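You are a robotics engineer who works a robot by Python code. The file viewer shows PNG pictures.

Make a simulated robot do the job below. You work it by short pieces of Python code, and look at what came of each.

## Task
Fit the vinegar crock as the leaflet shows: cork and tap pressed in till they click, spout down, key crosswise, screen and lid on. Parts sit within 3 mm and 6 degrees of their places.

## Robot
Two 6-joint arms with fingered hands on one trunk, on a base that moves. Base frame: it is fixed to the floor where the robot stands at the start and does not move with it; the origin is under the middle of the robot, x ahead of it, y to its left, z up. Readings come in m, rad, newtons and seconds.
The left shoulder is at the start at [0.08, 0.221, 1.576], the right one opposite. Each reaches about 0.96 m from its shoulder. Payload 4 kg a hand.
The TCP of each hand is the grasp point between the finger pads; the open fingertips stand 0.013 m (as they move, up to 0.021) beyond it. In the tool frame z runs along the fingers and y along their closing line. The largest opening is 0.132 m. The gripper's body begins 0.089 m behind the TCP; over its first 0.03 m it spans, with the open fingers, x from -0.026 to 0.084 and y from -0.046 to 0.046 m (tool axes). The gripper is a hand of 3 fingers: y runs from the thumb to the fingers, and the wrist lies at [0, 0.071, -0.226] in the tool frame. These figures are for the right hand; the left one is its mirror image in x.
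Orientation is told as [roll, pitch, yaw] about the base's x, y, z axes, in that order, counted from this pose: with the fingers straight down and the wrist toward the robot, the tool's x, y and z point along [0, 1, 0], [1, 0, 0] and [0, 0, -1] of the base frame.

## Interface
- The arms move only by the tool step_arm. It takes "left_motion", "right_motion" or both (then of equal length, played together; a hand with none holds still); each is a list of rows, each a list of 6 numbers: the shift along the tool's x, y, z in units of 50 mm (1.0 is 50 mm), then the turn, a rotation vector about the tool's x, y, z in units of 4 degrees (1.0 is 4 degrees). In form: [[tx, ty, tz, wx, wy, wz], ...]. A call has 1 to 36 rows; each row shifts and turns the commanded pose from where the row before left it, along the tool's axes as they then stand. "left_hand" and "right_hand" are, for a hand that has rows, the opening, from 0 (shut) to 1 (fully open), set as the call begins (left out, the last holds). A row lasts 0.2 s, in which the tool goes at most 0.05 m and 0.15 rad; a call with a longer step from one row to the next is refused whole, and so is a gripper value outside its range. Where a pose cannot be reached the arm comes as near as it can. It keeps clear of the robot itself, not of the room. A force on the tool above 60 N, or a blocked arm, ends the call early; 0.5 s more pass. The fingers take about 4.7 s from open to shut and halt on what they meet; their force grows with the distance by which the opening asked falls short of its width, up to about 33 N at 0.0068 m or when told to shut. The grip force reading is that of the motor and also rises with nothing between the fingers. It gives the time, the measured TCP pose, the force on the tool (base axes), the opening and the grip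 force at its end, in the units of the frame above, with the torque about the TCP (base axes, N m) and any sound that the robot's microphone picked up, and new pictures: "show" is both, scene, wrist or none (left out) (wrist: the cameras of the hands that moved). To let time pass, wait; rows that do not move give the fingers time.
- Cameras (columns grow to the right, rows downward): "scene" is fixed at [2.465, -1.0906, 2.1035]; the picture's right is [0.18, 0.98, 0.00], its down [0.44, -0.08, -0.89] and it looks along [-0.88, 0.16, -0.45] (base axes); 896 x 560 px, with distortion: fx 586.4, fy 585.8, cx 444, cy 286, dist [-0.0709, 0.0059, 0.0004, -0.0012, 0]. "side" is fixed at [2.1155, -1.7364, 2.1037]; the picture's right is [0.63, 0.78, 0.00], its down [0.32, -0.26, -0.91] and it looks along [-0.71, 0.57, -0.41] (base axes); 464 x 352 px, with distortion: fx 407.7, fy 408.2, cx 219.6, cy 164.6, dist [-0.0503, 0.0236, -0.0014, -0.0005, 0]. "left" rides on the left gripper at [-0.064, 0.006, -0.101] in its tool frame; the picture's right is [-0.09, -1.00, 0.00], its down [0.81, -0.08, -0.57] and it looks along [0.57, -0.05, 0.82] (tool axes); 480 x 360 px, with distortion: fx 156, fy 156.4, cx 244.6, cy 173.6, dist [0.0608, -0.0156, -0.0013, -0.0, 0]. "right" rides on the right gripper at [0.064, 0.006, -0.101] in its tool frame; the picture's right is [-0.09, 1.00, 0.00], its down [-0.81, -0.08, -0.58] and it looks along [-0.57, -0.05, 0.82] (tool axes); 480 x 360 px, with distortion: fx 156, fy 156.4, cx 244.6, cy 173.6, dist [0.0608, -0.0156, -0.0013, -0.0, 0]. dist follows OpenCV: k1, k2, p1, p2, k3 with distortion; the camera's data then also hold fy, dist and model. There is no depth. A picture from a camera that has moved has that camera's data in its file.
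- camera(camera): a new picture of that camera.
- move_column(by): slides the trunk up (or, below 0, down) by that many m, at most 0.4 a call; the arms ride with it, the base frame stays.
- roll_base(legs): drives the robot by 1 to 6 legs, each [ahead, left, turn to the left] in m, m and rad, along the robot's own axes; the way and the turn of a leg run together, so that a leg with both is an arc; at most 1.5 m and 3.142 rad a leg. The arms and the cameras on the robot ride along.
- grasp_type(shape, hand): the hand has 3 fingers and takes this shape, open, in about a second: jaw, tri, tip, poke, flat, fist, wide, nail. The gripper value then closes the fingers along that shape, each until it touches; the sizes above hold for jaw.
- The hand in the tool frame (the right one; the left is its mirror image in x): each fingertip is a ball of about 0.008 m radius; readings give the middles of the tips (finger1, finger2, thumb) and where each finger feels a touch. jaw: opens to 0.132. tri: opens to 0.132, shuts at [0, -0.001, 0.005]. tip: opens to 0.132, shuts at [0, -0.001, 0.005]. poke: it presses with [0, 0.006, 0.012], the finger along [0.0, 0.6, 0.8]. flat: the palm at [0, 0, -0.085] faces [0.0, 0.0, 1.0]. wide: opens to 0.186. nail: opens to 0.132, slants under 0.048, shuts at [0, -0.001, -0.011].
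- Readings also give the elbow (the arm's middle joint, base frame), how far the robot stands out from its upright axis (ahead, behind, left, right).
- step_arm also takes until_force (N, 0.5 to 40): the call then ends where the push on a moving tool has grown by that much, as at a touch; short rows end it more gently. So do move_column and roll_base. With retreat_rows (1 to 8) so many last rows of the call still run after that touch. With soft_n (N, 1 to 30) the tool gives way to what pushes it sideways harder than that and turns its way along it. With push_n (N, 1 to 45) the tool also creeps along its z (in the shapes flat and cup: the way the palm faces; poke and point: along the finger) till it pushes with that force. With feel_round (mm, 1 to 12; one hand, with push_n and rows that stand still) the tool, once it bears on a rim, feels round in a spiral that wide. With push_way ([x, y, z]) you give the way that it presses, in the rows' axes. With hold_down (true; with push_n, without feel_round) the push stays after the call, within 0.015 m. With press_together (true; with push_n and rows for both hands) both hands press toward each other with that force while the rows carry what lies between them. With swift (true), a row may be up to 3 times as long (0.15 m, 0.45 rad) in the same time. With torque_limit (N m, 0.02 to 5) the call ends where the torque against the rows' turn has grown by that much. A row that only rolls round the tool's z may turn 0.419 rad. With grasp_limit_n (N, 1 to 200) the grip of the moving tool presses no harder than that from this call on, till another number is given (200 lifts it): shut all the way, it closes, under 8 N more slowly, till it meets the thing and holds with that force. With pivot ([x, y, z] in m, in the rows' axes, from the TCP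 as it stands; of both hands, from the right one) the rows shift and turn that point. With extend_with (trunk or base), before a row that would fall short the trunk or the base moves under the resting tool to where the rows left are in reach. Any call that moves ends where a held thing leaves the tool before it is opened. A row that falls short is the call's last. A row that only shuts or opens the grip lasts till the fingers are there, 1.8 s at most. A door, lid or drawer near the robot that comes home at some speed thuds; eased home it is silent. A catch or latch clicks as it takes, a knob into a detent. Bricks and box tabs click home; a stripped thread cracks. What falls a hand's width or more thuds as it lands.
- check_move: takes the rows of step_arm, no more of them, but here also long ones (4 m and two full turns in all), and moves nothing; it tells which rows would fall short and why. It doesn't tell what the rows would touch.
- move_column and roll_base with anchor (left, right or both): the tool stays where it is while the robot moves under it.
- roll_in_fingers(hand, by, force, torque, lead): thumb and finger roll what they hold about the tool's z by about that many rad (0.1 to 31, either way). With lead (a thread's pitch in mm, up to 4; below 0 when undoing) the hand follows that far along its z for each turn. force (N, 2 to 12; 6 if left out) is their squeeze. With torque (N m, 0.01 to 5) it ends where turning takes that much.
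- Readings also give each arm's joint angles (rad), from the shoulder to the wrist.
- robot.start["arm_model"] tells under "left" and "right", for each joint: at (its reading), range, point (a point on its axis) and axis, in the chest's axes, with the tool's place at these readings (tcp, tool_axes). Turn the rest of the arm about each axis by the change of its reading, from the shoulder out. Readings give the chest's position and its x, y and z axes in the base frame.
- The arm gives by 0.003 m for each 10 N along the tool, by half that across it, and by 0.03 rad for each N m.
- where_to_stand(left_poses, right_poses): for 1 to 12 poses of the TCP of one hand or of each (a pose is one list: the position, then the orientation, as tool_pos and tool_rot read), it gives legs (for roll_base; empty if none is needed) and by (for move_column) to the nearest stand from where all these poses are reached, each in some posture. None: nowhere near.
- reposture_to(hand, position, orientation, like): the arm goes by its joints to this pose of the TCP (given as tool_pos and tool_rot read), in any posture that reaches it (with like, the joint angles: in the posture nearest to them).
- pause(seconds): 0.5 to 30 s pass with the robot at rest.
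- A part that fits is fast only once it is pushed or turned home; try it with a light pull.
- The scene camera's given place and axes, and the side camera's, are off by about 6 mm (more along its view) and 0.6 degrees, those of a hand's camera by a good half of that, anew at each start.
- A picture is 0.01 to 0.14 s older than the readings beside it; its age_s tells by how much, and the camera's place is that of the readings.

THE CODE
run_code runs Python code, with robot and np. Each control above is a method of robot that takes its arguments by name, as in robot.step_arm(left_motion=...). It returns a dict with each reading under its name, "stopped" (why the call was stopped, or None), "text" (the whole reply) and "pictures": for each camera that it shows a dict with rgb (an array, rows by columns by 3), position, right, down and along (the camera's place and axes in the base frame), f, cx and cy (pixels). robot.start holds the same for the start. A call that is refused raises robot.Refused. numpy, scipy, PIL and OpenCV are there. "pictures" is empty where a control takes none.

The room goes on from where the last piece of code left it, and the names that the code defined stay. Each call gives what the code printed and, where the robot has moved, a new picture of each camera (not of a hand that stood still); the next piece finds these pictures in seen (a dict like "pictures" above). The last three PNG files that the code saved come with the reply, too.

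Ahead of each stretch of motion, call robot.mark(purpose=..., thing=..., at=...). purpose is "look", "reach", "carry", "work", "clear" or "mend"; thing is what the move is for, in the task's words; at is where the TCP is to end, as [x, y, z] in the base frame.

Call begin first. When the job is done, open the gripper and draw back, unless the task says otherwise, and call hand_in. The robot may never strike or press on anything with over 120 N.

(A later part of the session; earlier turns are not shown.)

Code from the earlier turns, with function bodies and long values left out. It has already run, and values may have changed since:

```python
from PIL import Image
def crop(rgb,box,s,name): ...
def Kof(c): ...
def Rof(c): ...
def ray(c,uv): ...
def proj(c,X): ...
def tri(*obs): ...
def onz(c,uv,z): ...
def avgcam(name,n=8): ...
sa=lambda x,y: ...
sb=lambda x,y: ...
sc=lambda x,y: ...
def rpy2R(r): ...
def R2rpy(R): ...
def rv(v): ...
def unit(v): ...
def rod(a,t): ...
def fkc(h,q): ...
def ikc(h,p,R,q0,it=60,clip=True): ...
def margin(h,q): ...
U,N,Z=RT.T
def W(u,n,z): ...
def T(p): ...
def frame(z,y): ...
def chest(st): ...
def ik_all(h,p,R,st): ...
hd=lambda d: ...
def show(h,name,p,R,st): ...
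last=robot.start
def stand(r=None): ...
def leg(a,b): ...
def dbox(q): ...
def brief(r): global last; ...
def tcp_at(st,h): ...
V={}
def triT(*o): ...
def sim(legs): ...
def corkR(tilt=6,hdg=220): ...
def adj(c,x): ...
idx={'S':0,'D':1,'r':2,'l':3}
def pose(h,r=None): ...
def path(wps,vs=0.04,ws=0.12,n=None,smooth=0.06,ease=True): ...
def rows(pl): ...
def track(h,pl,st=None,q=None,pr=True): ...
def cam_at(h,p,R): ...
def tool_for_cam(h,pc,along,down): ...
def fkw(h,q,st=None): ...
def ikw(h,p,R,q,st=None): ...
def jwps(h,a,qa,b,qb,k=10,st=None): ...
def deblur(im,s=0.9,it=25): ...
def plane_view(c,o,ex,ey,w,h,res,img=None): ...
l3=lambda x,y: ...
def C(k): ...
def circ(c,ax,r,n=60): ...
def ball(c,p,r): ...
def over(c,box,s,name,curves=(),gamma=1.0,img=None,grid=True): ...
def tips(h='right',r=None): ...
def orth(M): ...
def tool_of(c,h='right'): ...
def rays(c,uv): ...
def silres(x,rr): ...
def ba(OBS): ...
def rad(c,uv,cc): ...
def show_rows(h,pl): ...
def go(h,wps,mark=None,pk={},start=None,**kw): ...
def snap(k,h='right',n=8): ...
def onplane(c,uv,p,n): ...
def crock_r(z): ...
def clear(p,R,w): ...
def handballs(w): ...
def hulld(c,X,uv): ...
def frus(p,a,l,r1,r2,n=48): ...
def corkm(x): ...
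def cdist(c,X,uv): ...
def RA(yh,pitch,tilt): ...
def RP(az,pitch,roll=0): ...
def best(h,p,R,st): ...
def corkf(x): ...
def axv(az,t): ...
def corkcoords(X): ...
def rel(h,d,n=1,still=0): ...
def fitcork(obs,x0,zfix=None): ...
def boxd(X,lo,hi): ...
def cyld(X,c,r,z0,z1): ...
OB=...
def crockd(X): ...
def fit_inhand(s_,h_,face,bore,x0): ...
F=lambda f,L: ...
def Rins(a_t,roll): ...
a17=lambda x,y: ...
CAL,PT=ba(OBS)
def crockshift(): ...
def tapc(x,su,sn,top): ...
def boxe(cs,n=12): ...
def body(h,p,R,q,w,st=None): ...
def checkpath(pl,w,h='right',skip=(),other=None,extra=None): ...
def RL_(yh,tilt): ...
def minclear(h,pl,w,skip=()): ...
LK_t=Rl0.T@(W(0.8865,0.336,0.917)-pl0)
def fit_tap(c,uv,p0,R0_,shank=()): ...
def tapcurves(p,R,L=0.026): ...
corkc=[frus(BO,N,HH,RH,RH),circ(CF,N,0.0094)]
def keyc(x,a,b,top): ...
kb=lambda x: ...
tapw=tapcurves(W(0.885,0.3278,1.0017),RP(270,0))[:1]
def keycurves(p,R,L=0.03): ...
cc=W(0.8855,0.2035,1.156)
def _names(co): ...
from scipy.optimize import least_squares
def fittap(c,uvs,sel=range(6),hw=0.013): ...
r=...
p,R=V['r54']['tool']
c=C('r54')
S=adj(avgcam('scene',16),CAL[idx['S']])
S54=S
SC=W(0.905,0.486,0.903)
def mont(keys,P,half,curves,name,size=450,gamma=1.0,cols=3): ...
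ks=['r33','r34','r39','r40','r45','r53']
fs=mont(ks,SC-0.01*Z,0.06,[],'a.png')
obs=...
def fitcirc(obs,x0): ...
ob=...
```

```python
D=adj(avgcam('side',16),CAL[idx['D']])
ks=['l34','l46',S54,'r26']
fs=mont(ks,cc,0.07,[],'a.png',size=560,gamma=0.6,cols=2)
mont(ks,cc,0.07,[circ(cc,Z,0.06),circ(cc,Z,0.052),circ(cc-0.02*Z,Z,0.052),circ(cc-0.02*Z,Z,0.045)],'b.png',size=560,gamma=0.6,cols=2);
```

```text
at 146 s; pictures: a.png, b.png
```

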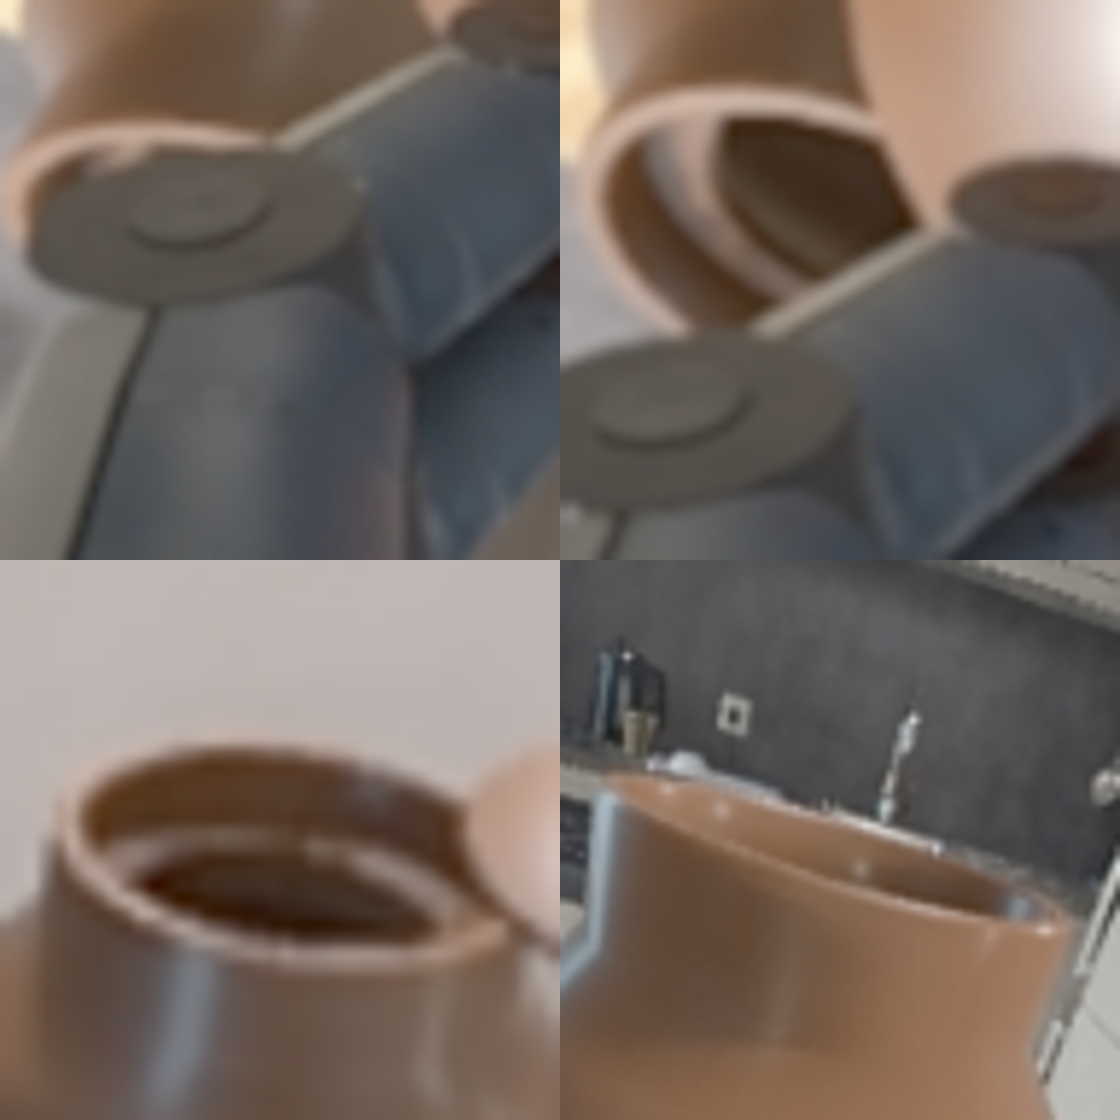

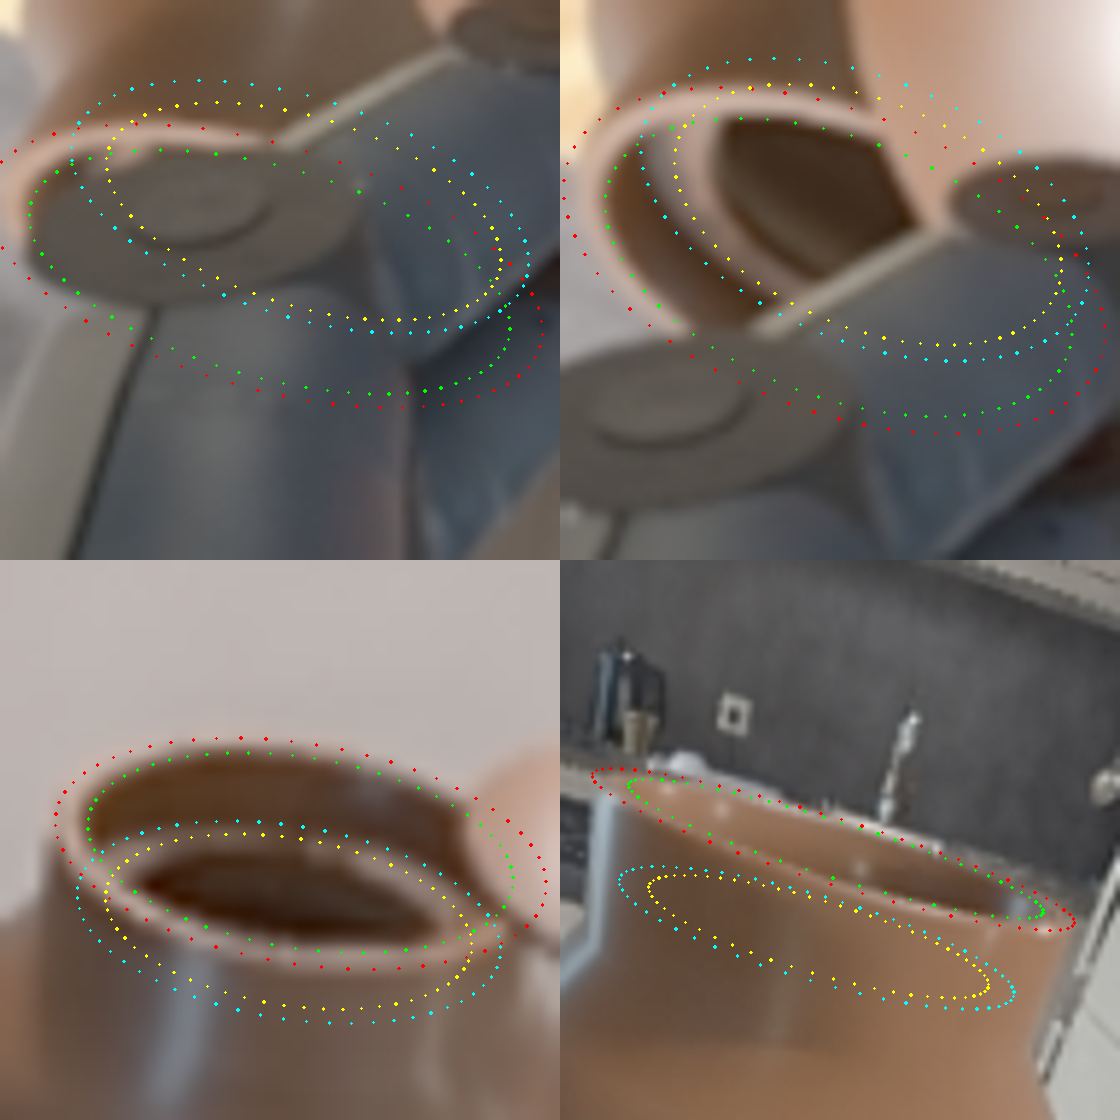

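```python
SC=W(0.905,0.4863,0.905)
OB['key']=lambda X:np.linalg.norm(np.maximum(np.abs(X-[0.885,0.3525,1.026])-[0.02,0.005,0.011],0),axis=1)
pL,RLf=pose('left');LKw=T(pL+RLf@LK_t)
OB['lid']=lambda X:np.hypot(np.maximum(np.linalg.norm(X[:,:2]-LKw[:2],axis=1)-0.064,0),np.maximum(np.abs(X[:,2]-(LKw[2]-0.022))-0.02,0))
SK_t=np.array([0,0.002,0.0045])
for az,pt in ((180,94),(170,94),(160,94),(170,90)):
    R_S=RP(az,pt);pS=W(0.905,0.4863,0.8985)-R_S@SK_t;pC=W(0.8855,0.2035,1.158)-R_S@SK_t
    print(az,pt)
    checkpath([pose('right'),(pS+0.04*Z,R_S),(pS,R_S),(pS+W(0,-0.03,0.2),R_S),(pC+W(0,0.12,0.05),R_S),(pC+0.04*Z,R_S),(pC,R_S)],0.02,skip=('screen',),other=('left',[pose('left')],0.024))
```

```text
180 94
0 [0.884 0.351 1.067] [-0.48  0.29  0.    1.59 -0.26 -1.31 -2.49] e0.000 [(0.009, 'crock'), (0.019, 'key')] arms 0.135
1 [0.905 0.484 0.943] [-0.77  0.04  0.    1.55 -0.54 -1.13 -2.1 ] e0.000 [(0.011, 'tap'), (0.053, 'mat')] arms 0.094
2 [0.905 0.484 0.903] [-0.77  0.05  0.    1.42 -0.58 -1.03 -2.03] e0.000 [(0.012, 'tap'), (0.013, 'mat')] arms 0.118
3 [0.905 0.454 1.103] [-0.71  0.14  0.    1.9  -0.46 -1.5  -2.37] e0.000 [(0.085, 'tap'), (0.091, 'key')] arms 0.058
4 [0.885 0.322 1.212] [-0.49  0.48  0.    1.75 -0.33 -1.6  -2.62] e0.000 [(0.054, 'crock'), (0.128, 'lid')] arms 0.092
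5 [0.885 0.202 1.202] [-0.37  0.72  0.    1.28 -0.27 -1.36 -2.65] e0.000 [(0.029, 'crock'), (0.124, 'lid')] arms 0.132
6 [0.885 0.202 1.162] [-0.37  0.69  0.    1.22 -0.28 -1.27 -2.62] e0.000 [(-0.008, 'crock'), (0.124, 'boss')] arms 0.124
170 94
0 [0.884 0.351 1.067] [-0.48  0.29  0.    1.59 -0.26 -1.31 -2.49] e0.000 [(0.009, 'crock'), (0.019, 'key')] arms 0.135
1 [0.904 0.484 0.943] [-0.79  0.06  0.    1.53 -0.62 -1.23 -1.92] e0.000 [(0.011, 'tap'), (0.053, 'mat')] arms 0.084
2 [0.904 0.484 0.903] [-0.79  0.08  0.    1.39 -0.64 -1.14 -1.84] e0.000 [(0.012, 'tap'), (0.013, 'mat')] arms 0.109
3 [0.904 0.454 1.103] [-0.74  0.16  0.    1.87 -0.55 -1.58 -2.22] e0.000 [(0.085, 'tap'), (0.092, 'key')] arms 0.045
4 [0.885 0.322 1.212] [-0.51  0.49  0.    1.73 -0.44 -1.65 -2.47] e0.000 [(0.054, 'crock'), (0.131, 'lid')] arms 0.080
5 [0.885 0.202 1.202] [-0.39  0.74  0.    1.26 -0.38 -1.4  -2.48] e0.000 [(0.029, 'crock'), (0.116, 'lid')] arms 0.122
6 [0.885 0.202 1.162] [-0.39  0.7   0.    1.2  -0.39 -1.32 -2.44] e0.000 [(-0.008, 'crock'), (0.119, 'lid')] arms 0.112
160 94
0 [0.884 0.351 1.067] [-0.48  0.29  0.    1.59 -0.26 -1.31 -2.49] e0.000 [(0.009, 'crock'), (0.019, 'key')] arms 0.135
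1 [0.904 0.485 0.943] [-0.81  0.09  0.    1.49 -0.66 -1.35 -1.76] e0.000 [(0.014, 'tap'), (0.053, 'mat')] arms 0.075
2 [0.904 0.485 0.903] [-0.81  0.1   0.    1.36 -0.68 -1.25 -1.68] e0.000 [(0.013, 'mat'), (0.015, 'tap')] arms 0.102
3 [0.904 0.455 1.103] [-0.76  0.19  0.    1.84 -0.63 -1.67 -2.07] e0.000 [(0.085, 'tap'), (0.092, 'key')] arms 0.033
4 [0.885 0.322 1.212] [-0.53  0.51  0.    1.69 -0.54 -1.71 -2.33] e0.000 [(0.055, 'crock'), (0.131, 'lid')] arms 0.068
5 [0.885 0.202 1.202] [-0.41  0.76  0.    1.22 -0.48 -1.46 -2.31] e0.000 [(0.029, 'crock'), (0.11, 'lid')] arms 0.112
6 [0.885 0.202 1.162] [-0.41  0.72  0.    1.16 -0.49 -1.38 -2.27] e0.000 [(-0.008, 'crock'), (0.109, 'lid')] arms 0.100
170 90
0 [0.884 0.351 1.067] [-0.48  0.29  0.    1.59 -0.26 -1.31 -2.49] e0.000 [(0.009, 'crock'), (0.019, 'key')] arms 0.135
1 [0.905 0.484 0.943] [-0.81  0.1   0.    1.48 -0.64 -1.29 -1.94] e0.000 [(0.011, 'tap'), (0.054, 'mat')] arms 0.073
2 [0.905 0.484 0.903] [-0.81  0.12  0.    1.34 -0.67 -1.19 -1.86] e0.000 [(0.012, 'tap'), (0.014, 'mat')] arms 0.100
3 [0.905 0.454 1.103] [-0.76  0.2   0.    1.82 -0.59 -1.62 -2.24] e0.000 [(0.085, 'tap'), (0.092, 'key')] arms 0.030
4 [0.885 0.322 1.212] [-0.53  0.52  0.    1.68 -0.5  -1.67 -2.5 ] e0.000 [(0.054, 'crock'), (0.124, 'lid')] arms 0.066
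5 [0.885 0.202 1.202] [-0.41  0.77  0.    1.2  -0.44 -1.42 -2.49] e0.000 [(0.03, 'crock'), (0.113, 'lid')] arms 0.110
6 [0.885 0.202 1.162] [-0.41  0.74  0.    1.14 -0.45 -1.34 -2.45] e0.000 [(-0.008, 'crock'), (0.106, 'lid')] arms 0.097
at 146 s; pictures: none, as the robot has not moved
```

```python
R_S=rod(U,-np.radians(1.5))@RP(180,95);print([np.round(T(R_S[:,i]),3) for i in range(3)])
pS=W(0.905,0.4863,0.8985)-R_S@SK_t
wps=[(W(0.89,0.41,1.07),R_S),(W(0.90,0.482,1.03),R_S),(pS+W(0,0.008,0.07),R_S),(pS+W(0,0.002,0.028),R_S)]
st_=V['r54']['tool']
pl=path([st_]+wps,vs=0.03)
checkpath(pl,0.026,other=('left',[pose('left')],0.024))
if minclear('right',pl[1:],0.026)[0]>0.007:
    r=go('right',wps,('reach','screen'),dict(vs=0.03),start=st_,hand=0.2)
    snap('r55');p,R=V['r55']['tool'];c=C('r55');print(T(wps[-1][0]))
    scr=lambda k,z:[frus(k-0.017*z,z,0.017,0.007,0.007),circ(k-0.017*z,z,0.051,120),circ(k-0.017*z,z,0.044,120),circ(k-0.029*z,z,0.051,120)]
    f=over(c,(160,70,320,220),6,'a.png',[],0.8)
    f=over(c,(160,70,320,220),6,'b.png',scr(SC,Z),0.8)
```

```text
[array([-0.996, -0.002, -0.087]), array([ 0.   ,  1.   , -0.026]), array([ 0.087, -0.026, -0.996])]
0 [0.883 0.352 1.066] [-0.48  0.29  0.    1.6  -0.26 -1.31 -2.49] e0.000 [(0.008, 'crock'), (0.021, 'key')] arms 0.135
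1 [0.885 0.364 1.067] [-0.51  0.26  0.    1.64 -0.29 -1.31 -2.47] e0.000 [(0.017, 'key'), (0.02, 'crock')] arms 0.126
2 [0.888 0.391 1.068] [-0.57  0.19  0.    1.72 -0.37 -1.32 -2.43] e0.000 [(0.021, 'key'), (0.042, 'tap')] arms 0.105
3 [0.891 0.417 1.065] [-0.63  0.14  0.    1.78 -0.42 -1.33 -2.38] e0.000 [(0.036, 'key'), (0.043, 'tap')] arms 0.090
4 [0.894 0.44  1.053] [-0.68  0.09  0.    1.8  -0.46 -1.33 -2.33] e0.000 [(0.033, 'tap'), (0.049, 'key')] arms 0.081
5 [0.897 0.464 1.04 ] [-0.73  0.05  0.    1.81 -0.49 -1.32 -2.27] e0.000 [(0.033, 'tap'), (0.062, 'key')] arms 0.075
6 [0.9   0.481 1.022] [-0.76  0.02  0.    1.8  -0.51 -1.29 -2.22] e0.000 [(0.037, 'tap'), (0.068, 'key')] arms 0.070
7 [0.903 0.488 0.997] [-0.78  0.01  0.    1.74 -0.53 -1.24 -2.16] e0.000 [(0.031, 'tap'), (0.067, 'key')] arms 0.072
8 [0.904 0.491 0.97 ] [-0.79  0.    0.    1.66 -0.55 -1.18 -2.11] e0.000 [(0.019, 'tap'), (0.054, 'screen')] arms 0.081
9 [0.905 0.488 0.943] [-0.79  0.01  0.    1.58 -0.57 -1.11 -2.07] e0.000 [(0.015, 'tap'), (0.028, 'screen')] arms 0.095
10 [0.905 0.486 0.931] [-0.78  0.02  0.    1.53 -0.58 -1.08 -2.05] e0.000 [(0.013, 'tap'), (0.017, 'screen')] arms 0.102
stopped: None t 148.4 stand [  0.792   0.904 -82.934   1.573]
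left T [1.0976 0.2703 1.3024] F [ 0.3  0.5 -1.3] M [ 0.   -0.01 -0.01] w 0.0228 g 20.2 q [-0.012, 0.578, 0.0, 1.874, -0.384, -1.758, -2.293]
right T [0.9042 0.4899 0.9292] F [-0.8 -0.2 -0.9] M [0.01 0.02 0.  ] w 0.0256 g 0.1 q [-0.801, 0.002, 0.0, 1.548, -0.59, -1.082, -2.028]
left_touch [[-0.0079, 0.0137, 0.0057], [0.0089, 0.0148, 0.0043], [0.0006, -0.0132, 0.0037]]
right joints allow a turn about the tool's z of [1.745, -0.698]
pose cam-vs-reading [0.0019 0.     0.0001] mean [0.9052 0.4899 0.9293]
[0.9046 0.4864 0.931 ]
at 148 s; pictures: scene, right, side, a.png, b.png
```

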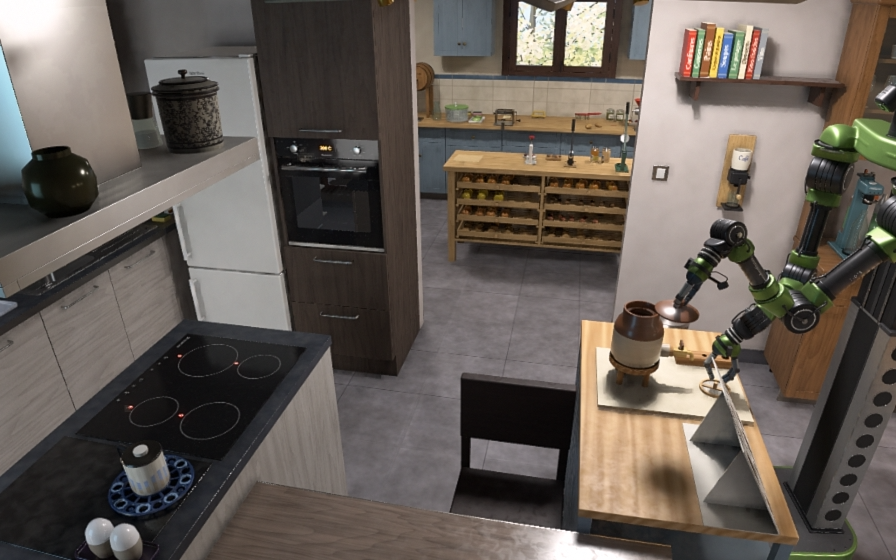

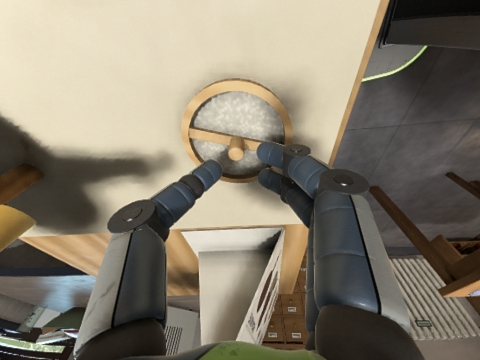

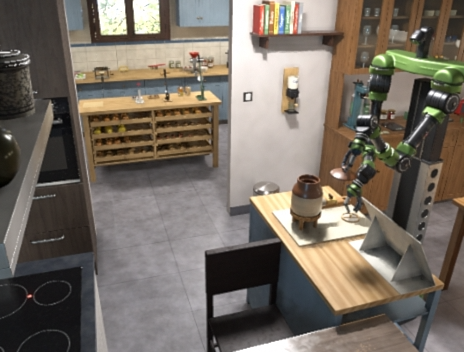

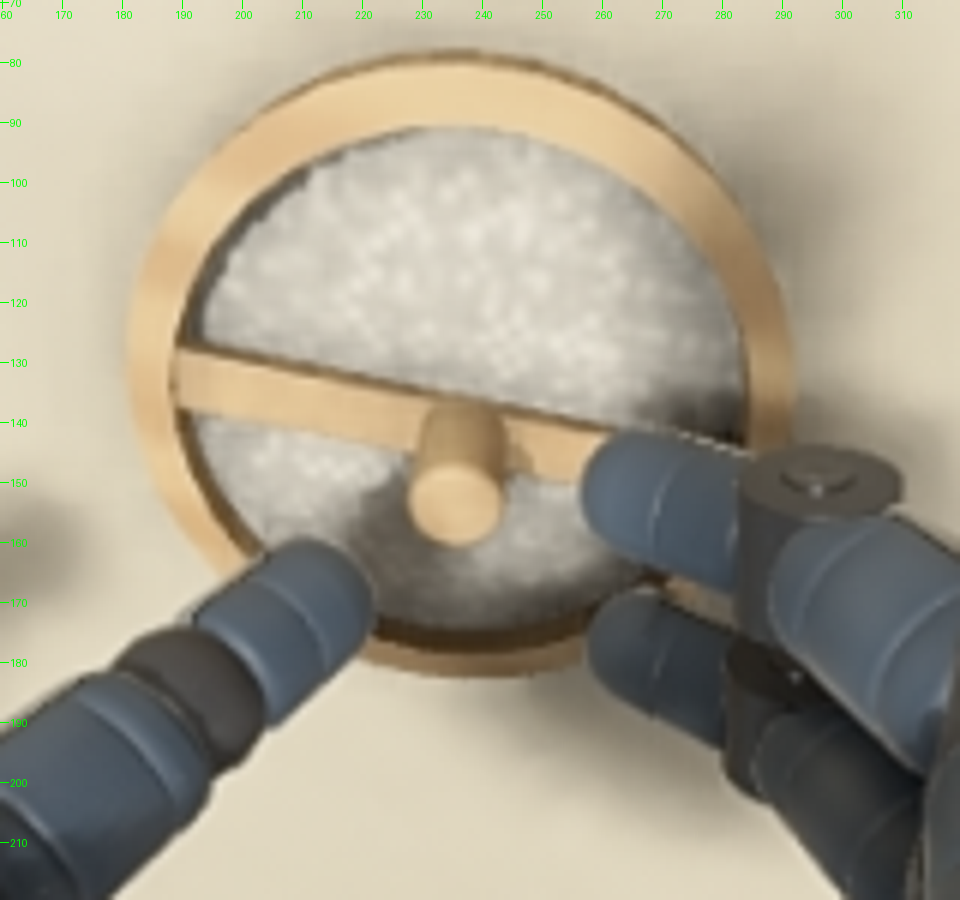

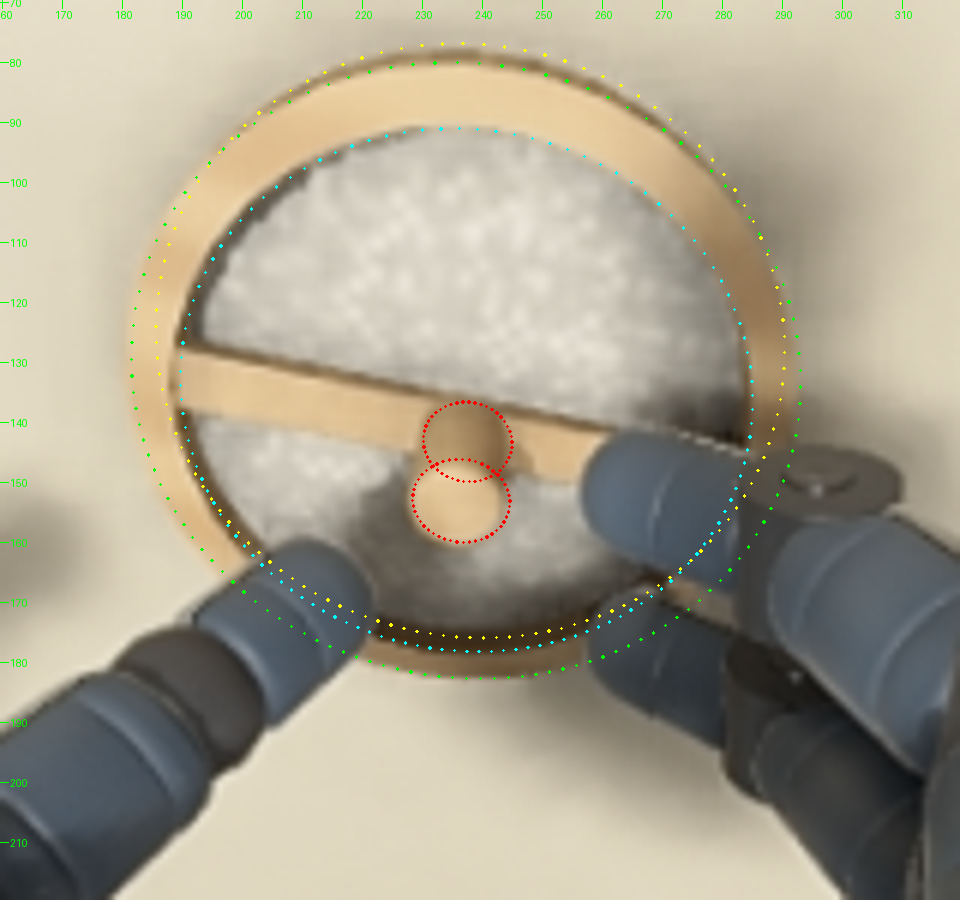

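```python
r=go('right',[(pS+W(0,-0.0006,0.0005),R_S)],('reach','screen'),dict(n=4),start=(p,R),until_force=4)
if r['stopped'] is None:
    r=robot.step_arm(right_motion=[[0]*6]*5,right_hand=0.0,grasp_limit_n=9);brief(r)
snap('r56');p,R=V['r56']['tool'];c=C('r56');print(T(pS),last['right_fingertips'])
f=over(c,(160,80,320,230),6,'a.png',[],0.8)
f=over(c,(160,80,320,230),6,'b.png',scr(SC,Z),0.8)
```

```text
stopped: None t 150.0 stand [  0.792   0.904 -82.934   1.573]
left T [1.0977 0.2702 1.3023] F [ 0.5 -0.4 -2.9] M [ 0.01  0.02 -0.01] w 0.0228 g 20.2 q [-0.012, 0.578, 0.0, 1.874, -0.384, -1.758, -2.293]
right T [0.906  0.4821 0.9046] F [ 0.3  0.7 -0.3] M [ 0.02  0.01 -0.01] w 0.0256 g 0.1 q [-0.785, 0.028, 0.0, 1.447, -0.607, -1.012, -1.993]
left_touch [[-0.0081, 0.0143, 0.0064], [0.0088, 0.0147, 0.0038], [0.0005, -0.0129, 0.0039]]
right joints allow a turn about the tool's z of [5.411, -0.698]
stopped: None t 152.2 stand [  0.792   0.904 -82.934   1.573]
left T [1.0976 0.2703 1.3024] F [-0.3 -0.2 -2.1] M [-0.02 -0.02  0.  ] w 0.0228 g 20.5 q [-0.012, 0.578, 0.0, 1.874, -0.384, -1.758, -2.293]
right T [0.906  0.4822 0.9046] F [ 0.9 -0.7 -1. ] M [0.   0.   0.01] w 0.0024 g 5.6 q [-0.785, 0.028, 0.0, 1.447, -0.607, -1.011, -1.993]
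left_mean force [0.12, 0.07, -2.3]
left_touch [[-0.0087, 0.0142, 0.0063], [0.0091, 0.0154, 0.0044], [0.0002, -0.0137, 0.0049]]
right_mean force [-0.23, 0.06, 0.28]
right_touch [[0.0054, 0.0063, 0.0059], [-0.0071, 0.0069, 0.005], [-0.0009, -0.004, 0.0034]]
right joints allow a turn about the tool's z of [5.411, -0.698]
pose cam-vs-reading [-0.0003  0.0028  0.0007] mean [0.9058 0.4836 0.905 ]
[0.9046 0.4844 0.903 ] [[0.012, 0.007, 0.0051], [-0.0124, 0.01, 0.0047], [-0.0003, -0.0093, 0.0041]]
at 152 s; pictures: scene, right, side, a.png, b.png
```

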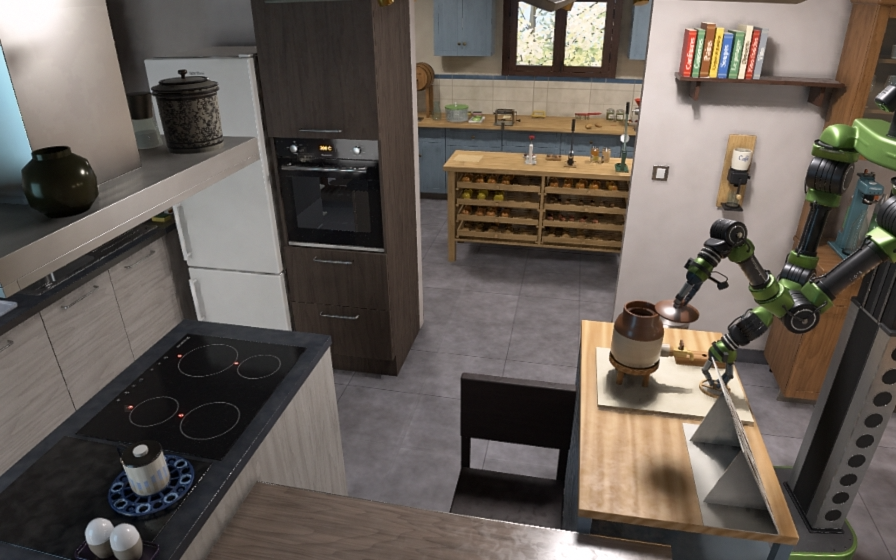

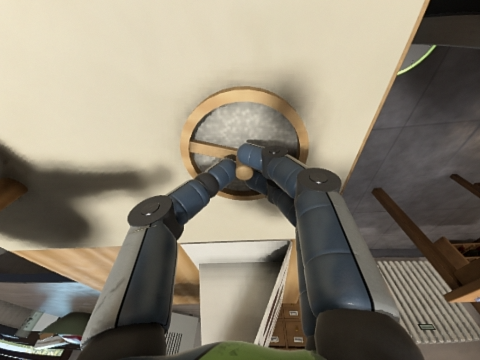

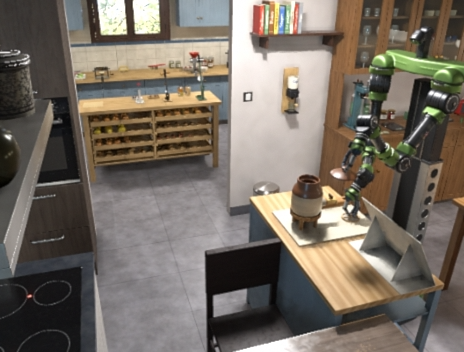

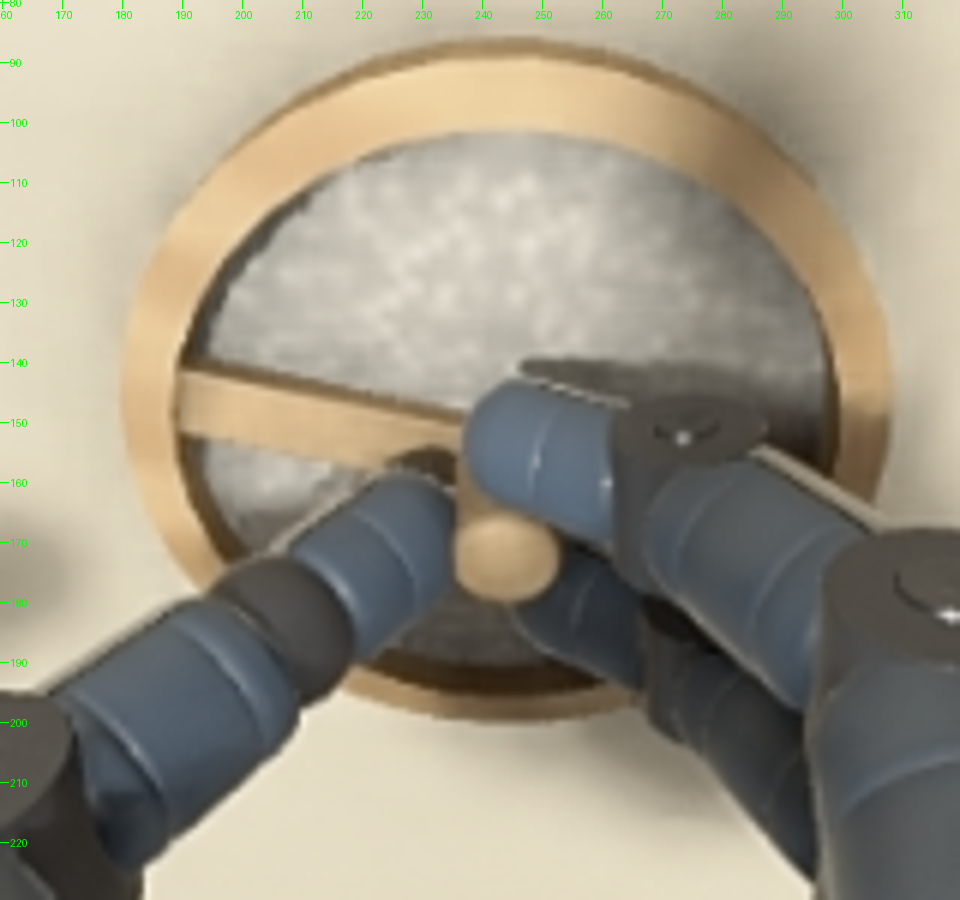

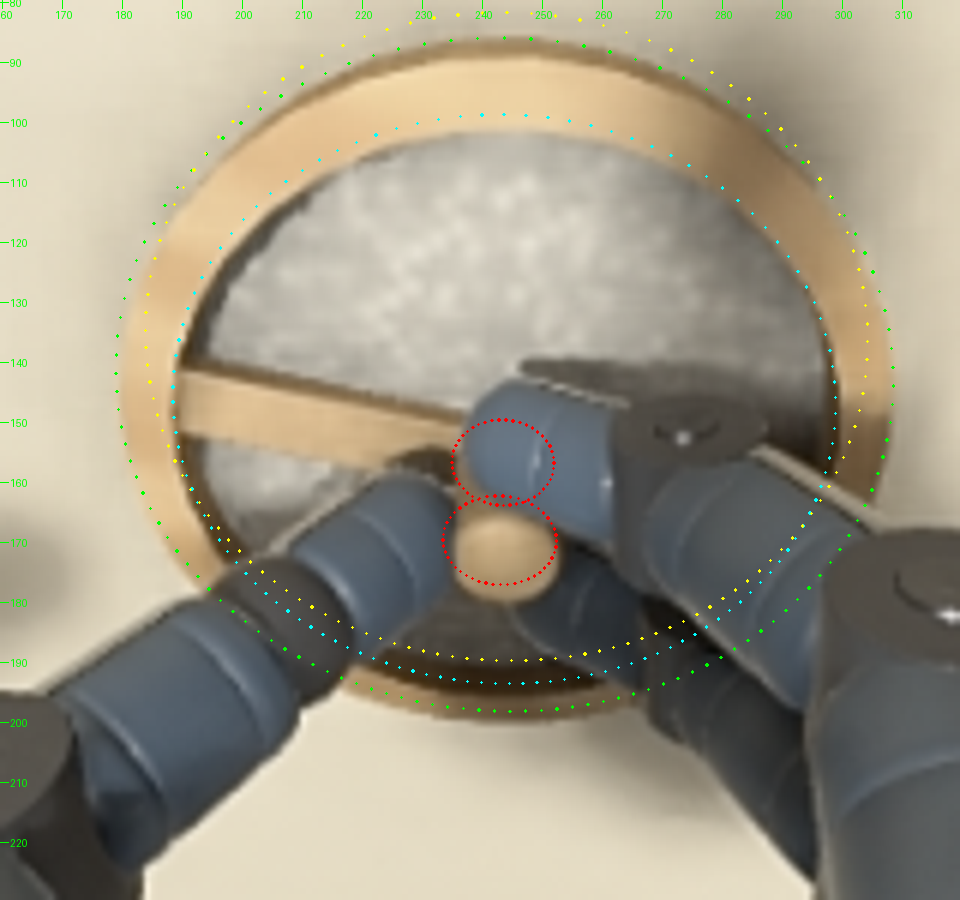

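```python
robot.mark(purpose='carry',thing='screen',at=[float(v) for v in p+W(0,0,0.035)])
r=robot.step_arm(right_motion=rel('right',W(0,0,0.005),1)+rel('right',W(-0.002,0,0.03),2));brief(r)
snap('r57');p,R=V['r57']['tool'];c=C('r57');print(last['right_fingertips'])
f=over(c,(160,80,320,230),6,'a.png',[],0.8)
```

```text
stopped: None t 153.5 stand [  0.792   0.904 -82.934   1.573]
left T [1.0976 0.2702 1.3023] F [ 0.1 -1.  -3.1] M [0.04 0.02 0.03] w 0.0228 g 20.4 q [-0.012, 0.578, 0.0, 1.874, -0.384, -1.758, -2.293]
right T [0.9021 0.4826 0.9403] F [-0.6 -0.4 -0.2] M [ 0.01  0.   -0.03] w 0.0021 g 5.8 q [-0.78, 0.005, 0.0, 1.576, -0.572, -1.096, -2.065]
left_touch [[-0.008, 0.0137, 0.0056], [0.0088, 0.0143, 0.0035], [0.0002, -0.0132, 0.005]]
right_touch [[0.0057, 0.0054, 0.0061], [-0.0074, 0.0077, 0.005], [-0.0015, -0.0028, 0.0024]]
right joints allow a turn about the tool's z of [1.571, -0.698]
pose cam-vs-reading [ 0.0008  0.0013 -0.0005] mean [0.9025 0.4832 0.94  ]
[[0.012, 0.007, 0.0051], [-0.0124, 0.01, 0.0047], [-0.0003, -0.0093, 0.0041]]
at 153 s; pictures: scene, right, side, a.png
```

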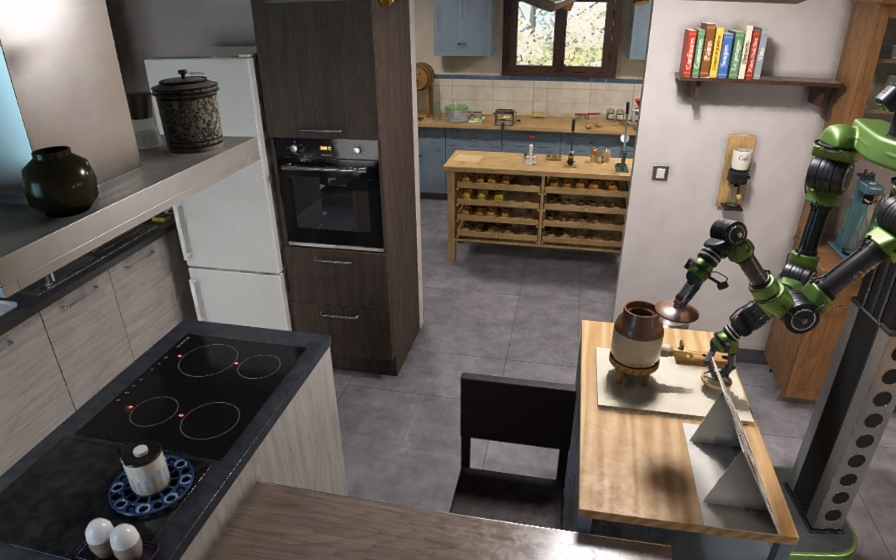

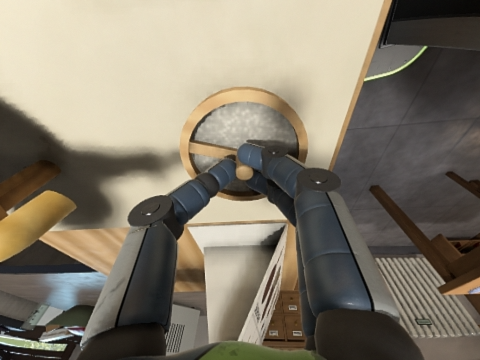

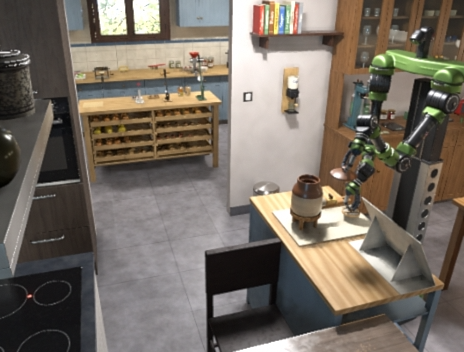

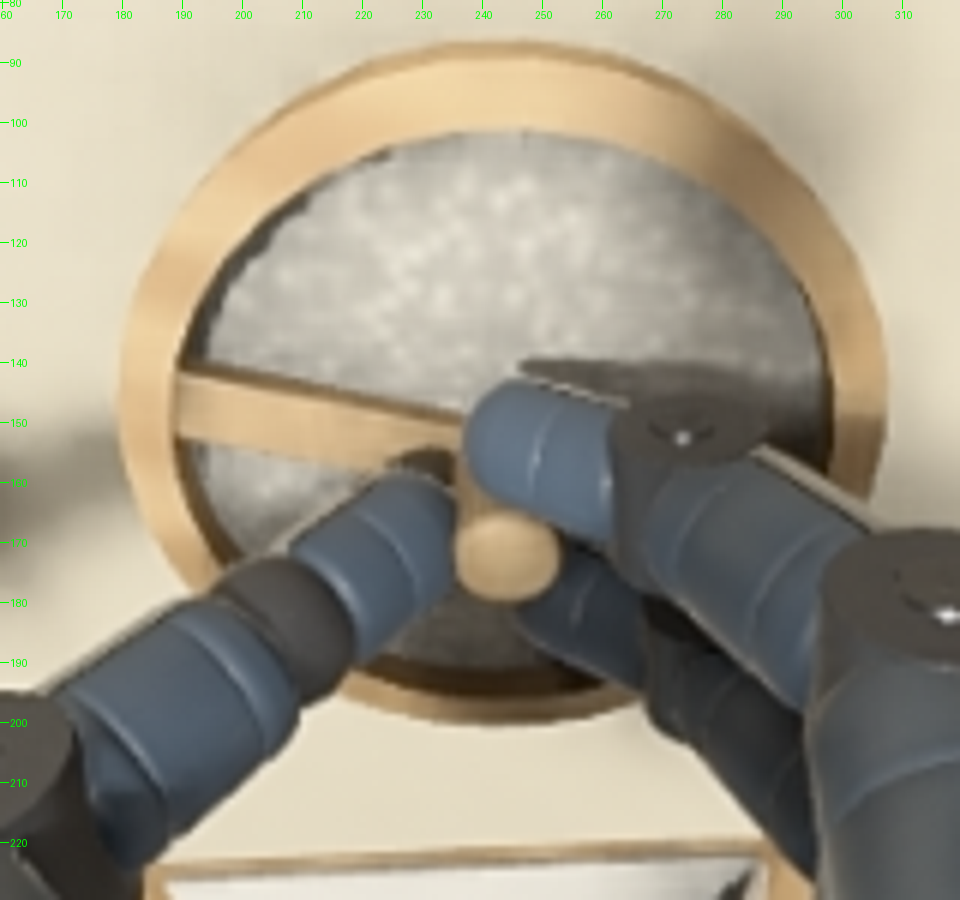

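```python
def fitrings(c,groups,k0,z0=Z,pts=()):
    # groups: (uv list, radius, height along z from the centre)
    def res(x):
        k=k0+x[:3];z=rv(W(x[3],x[4],0))@z0;o=[]
        for uv,r_,h_ in groups:
            P=proj(c,circ(k+h_*z,z,r_,1500));ctr=proj(c,np.array([k+h_*z]))[0]
            for q_ in uv:
                i=np.argmin(np.linalg.norm(P[:-1]-q_,axis=1));t_=unit(np.r_[P[i+1]-P[i],0]);o.append(t_[0]*(q_[1]-P[i][1])-t_[1]*(q_[0]-P[i][0]))
        for q_,h_ in pts: o+=list(proj(c,np.array([k+h_*z]))[0]-q_)
        return np.array(o)
    s=least_squares(res,np.zeros(5),diff_step=None,x_scale=[.001]*3+[.02]*2);x=s.x
    return k0+x[:3],rv(W(x[3],x[4],0))@z0,np.round(s.fun,1)
inn=np.array([f(*q_) for q_ in [(500,129),(330,170),(215,282),(169,415),(205,552),(420,689),(500,698),(590,690),(834,415),(797,275),(680,168)]])
out=np.array([f(*q_) for q_ in [(500,56),(177,218),(118,410),(165,556),(400,714),(500,726),(600,716),(888,400),(830,218)]])
k_,z_,e_=fitrings(c,[(inn,0.0437,0),(out,0.0503,0)],p+W(0,0.003,-0.017));print(T(k_),T(z_),e_)
SR_t=R.T@(k_-p);SZ_t=R.T@z_;print(SR_t,SZ_t)
k2,z2,e2=fitrings(c,[(inn,0.0437,0),(out,0.0503,0)],p+W(0,0.003,-0.017),pts=[(np.array(f(507,558)),0.017)]);print(T(k2),T(z2),e2)
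R_C=rv(np.cross(z_,Z))@R
pC=W(0.8855,0.2035,1.156+0.011+0.014)-R_C@SR_t
wps=[(W(0.895,0.478,1.04),R),(W(0.887,0.40,1.17),R_C),(W(0.8855,0.31,1.225),R_C),(pC+W(0,0.02,0.022),R_C),(pC,R_C)]
pl=path([(p,R)]+wps,vs=0.03)
ex=[np.r_[q_,0.007] for q_ in circ(SR_t-0.005*SZ_t,SZ_t,0.045,24)]
checkpath(pl,0.003,skip=('screen',),other=('left',[pose('left')],0.024),extra=ex)
```

```text
[0.9025 0.4863 0.9251] [-0.0213  0.0529  0.9984] [-0.1  0.4 -0.5  0.5  0.8 -0.4 -0.2  0.3 -0.   0.3  0.3  0.1 -0.3 -0.2
 -0.2 -0.3 -0.1  0.3  0.2 -0.6]
[0.0013 0.0035 0.0148] [-0.0676  0.0253 -0.9974]
[0.9025 0.4862 0.9253] [-0.0183  0.0467  0.9987] [ 0.   0.4 -0.6  0.4  0.8 -0.4 -0.2  0.2 -0.1  0.4  0.5  0.2 -0.4 -0.3
 -0.2 -0.2 -0.1  0.3  0.  -0.6  0.3 -0.4]
0 [0.903 0.483 0.94 ] [-0.77  0.01  0.    1.56 -0.57 -1.09 -2.07] e0.000 [(0.014, 'tap'), (0.035, 'mat')] arms 0.100
1 [0.902 0.483 0.953] [-0.77  0.01  0.    1.6  -0.55 -1.12 -2.1 ] e0.000 [(0.013, 'tap'), (0.047, 'mat')] arms 0.094
2 [0.899 0.481 0.981] [-0.76  0.01  0.    1.69 -0.53 -1.19 -2.15] e0.000 [(0.02, 'tap'), (0.064, 'key')] arms 0.084
3 [0.897 0.479 1.009] [-0.75  0.01  0.    1.76 -0.51 -1.25 -2.2 ] e0.000 [(0.02, 'tap'), (0.065, 'key')] arms 0.077
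4 [0.895 0.473 1.036] [-0.74  0.03  0.    1.82 -0.49 -1.32 -2.25] e0.000 [(0.016, 'tap'), (0.067, 'key')] arms 0.075
5 [0.894 0.464 1.061] [-0.72  0.06  0.    1.86 -0.47 -1.38 -2.31] e0.000 [(0.028, 'tap'), (0.057, 'key')] arms 0.073
6 [0.892 0.45  1.086] [-0.69  0.1   0.    1.89 -0.45 -1.43 -2.37] e0.000 [(0.05, 'tap'), (0.052, 'key')] arms 0.075
7 [0.891 0.436 1.11 ] [-0.66  0.15  0.    1.9  -0.42 -1.49 -2.42] e0.000 [(0.059, 'key'), (0.073, 'tap')] arms 0.076
8 [0.889 0.421 1.134] [-0.63  0.21  0.    1.91 -0.4  -1.54 -2.47] e0.000 [(0.074, 'key'), (0.091, 'crock')] arms 0.077
9 [0.888 0.405 1.157] [-0.6   0.27  0.    1.9  -0.38 -1.59 -2.51] e0.000 [(0.085, 'crock'), (0.093, 'key')] arms 0.080
10 [0.887 0.385 1.176] [-0.57  0.33  0.    1.87 -0.37 -1.62 -2.55] e0.000 [(0.074, 'crock'), (0.112, 'key')] arms 0.082
11 [0.886 0.363 1.192] [-0.54  0.39  0.    1.83 -0.35 -1.63 -2.58] e0.000 [(0.052, 'crock'), (0.129, 'key')] arms 0.086
12 [0.886 0.339 1.206] [-0.51  0.45  0.    1.77 -0.33 -1.63 -2.61] e0.000 [(0.036, 'crock'), (0.126, 'lid')] arms 0.089
13 [0.886 0.313 1.217] [-0.48  0.51  0.    1.71 -0.32 -1.61 -2.63] e0.000 [(0.031, 'crock'), (0.115, 'lid')] arms 0.094
14 [0.886 0.287 1.221] [-0.45  0.57  0.    1.62 -0.3  -1.58 -2.64] e0.000 [(0.034, 'crock'), (0.11, 'lid')] arms 0.099
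15 [0.886 0.259 1.22 ] [-0.42  0.63  0.    1.52 -0.28 -1.53 -2.65] e0.000 [(0.033, 'crock'), (0.109, 'lid')] arms 0.107
16 [0.886 0.233 1.214] [-0.4   0.68  0.    1.41 -0.27 -1.46 -2.65] e0.000 [(0.028, 'crock'), (0.114, 'lid')] arms 0.117
17 [0.886 0.21  1.203] [-0.38  0.72  0.    1.29 -0.26 -1.39 -2.65] e0.000 [(0.016, 'crock'), (0.123, 'lid')] arms 0.130
18 [0.886 0.2   1.196] [-0.37  0.74  0.    1.23 -0.26 -1.35 -2.65] e0.000 [(0.009, 'crock'), (0.124, 'lid')] arms 0.133
at 153 s; pictures: none, as the robot has not moved
```

```python
R_C=rv(0.7*np.cross(z_,Z))@R
pC=W(0.8855,0.2035,1.156+0.011+0.012)-R_C@SR_t
wps=[(W(0.895,0.480,1.04),R),(W(0.887,0.40,1.17),R_C),(W(0.8855,0.31,1.225),R_C),(pC+W(0,0.02,0.024),R_C),(pC,R_C)]
r=go('right',wps,('carry','screen'),dict(vs=0.028),start=(p,R))
snap('r58');p,R=V['r58']['tool'];c=C('r58');print(T(pC),last['right_fingertips'])
ring=lambda k,z:[circ(k,z,0.0503,120),circ(k-0.010*z,z,0.0503,120)]
neck=lambda m:[circ(m,Z,0.06,120),circ(m,Z,0.053,120),circ(m-0.021*Z,Z,0.053,120)]
f=over(c,(150,60,330,220),6,'a.png',[],0.8)
f=over(c,(150,60,330,220),6,'b.png',ring(p+R@SR_t,R@SZ_t)+neck(cc),0.8)
S=adj(avgcam('scene',16),CAL[idx['S']]);D=adj(avgcam('side',16),CAL[idx['D']]);snap('l58','left')
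mont([S,D,'l58'],cc+0.01*Z,0.075,[],'c.png',size=500,gamma=0.7);
```

```text
stopped: None t 157.8 stand [  0.792   0.904 -82.934   1.572]
left T [1.0976 0.2707 1.3025] F [-0.1  0.2 -2.8] M [ 0.01  0.   -0.01] w 0.024 g 20.0 q [-0.012, 0.574, 0.0, 1.881, -0.384, -1.761, -2.295]
right T [0.888  0.1975 1.1924] F [-0.7 -0.1 -0.5] M [-0.03  0.01  0.02] w 0.0035 g 6.8 q [-0.379, 0.716, 0.0, 1.279, -0.265, -1.349, -2.642]
left_touch [[-0.0077, 0.0137, 0.006], [0.0092, 0.0163, 0.0047], [-0.0003, -0.0117, 0.0028]]
right_touch [[0.0059, 0.0062, 0.0055], [-0.0068, 0.0069, 0.0047], [-0.0008, -0.0034, 0.0038]]
right joints allow a turn about the tool's z of [1.571, -0.349]
pose cam-vs-reading [0.0027 0.0009 0.0013] mean [0.8894 0.198  1.193 ]
[0.8857 0.1999 1.1938] [[0.012, 0.007, 0.0051], [-0.0124, 0.01, 0.0047], [0.0004, -0.0103, 0.0028]]
pose cam-vs-reading [ 0.0002 -0.0009  0.0002] mean [1.0977 0.2702 1.3026]
at 158 s; pictures: scene, right, side, a.png, b.png, c.png
```

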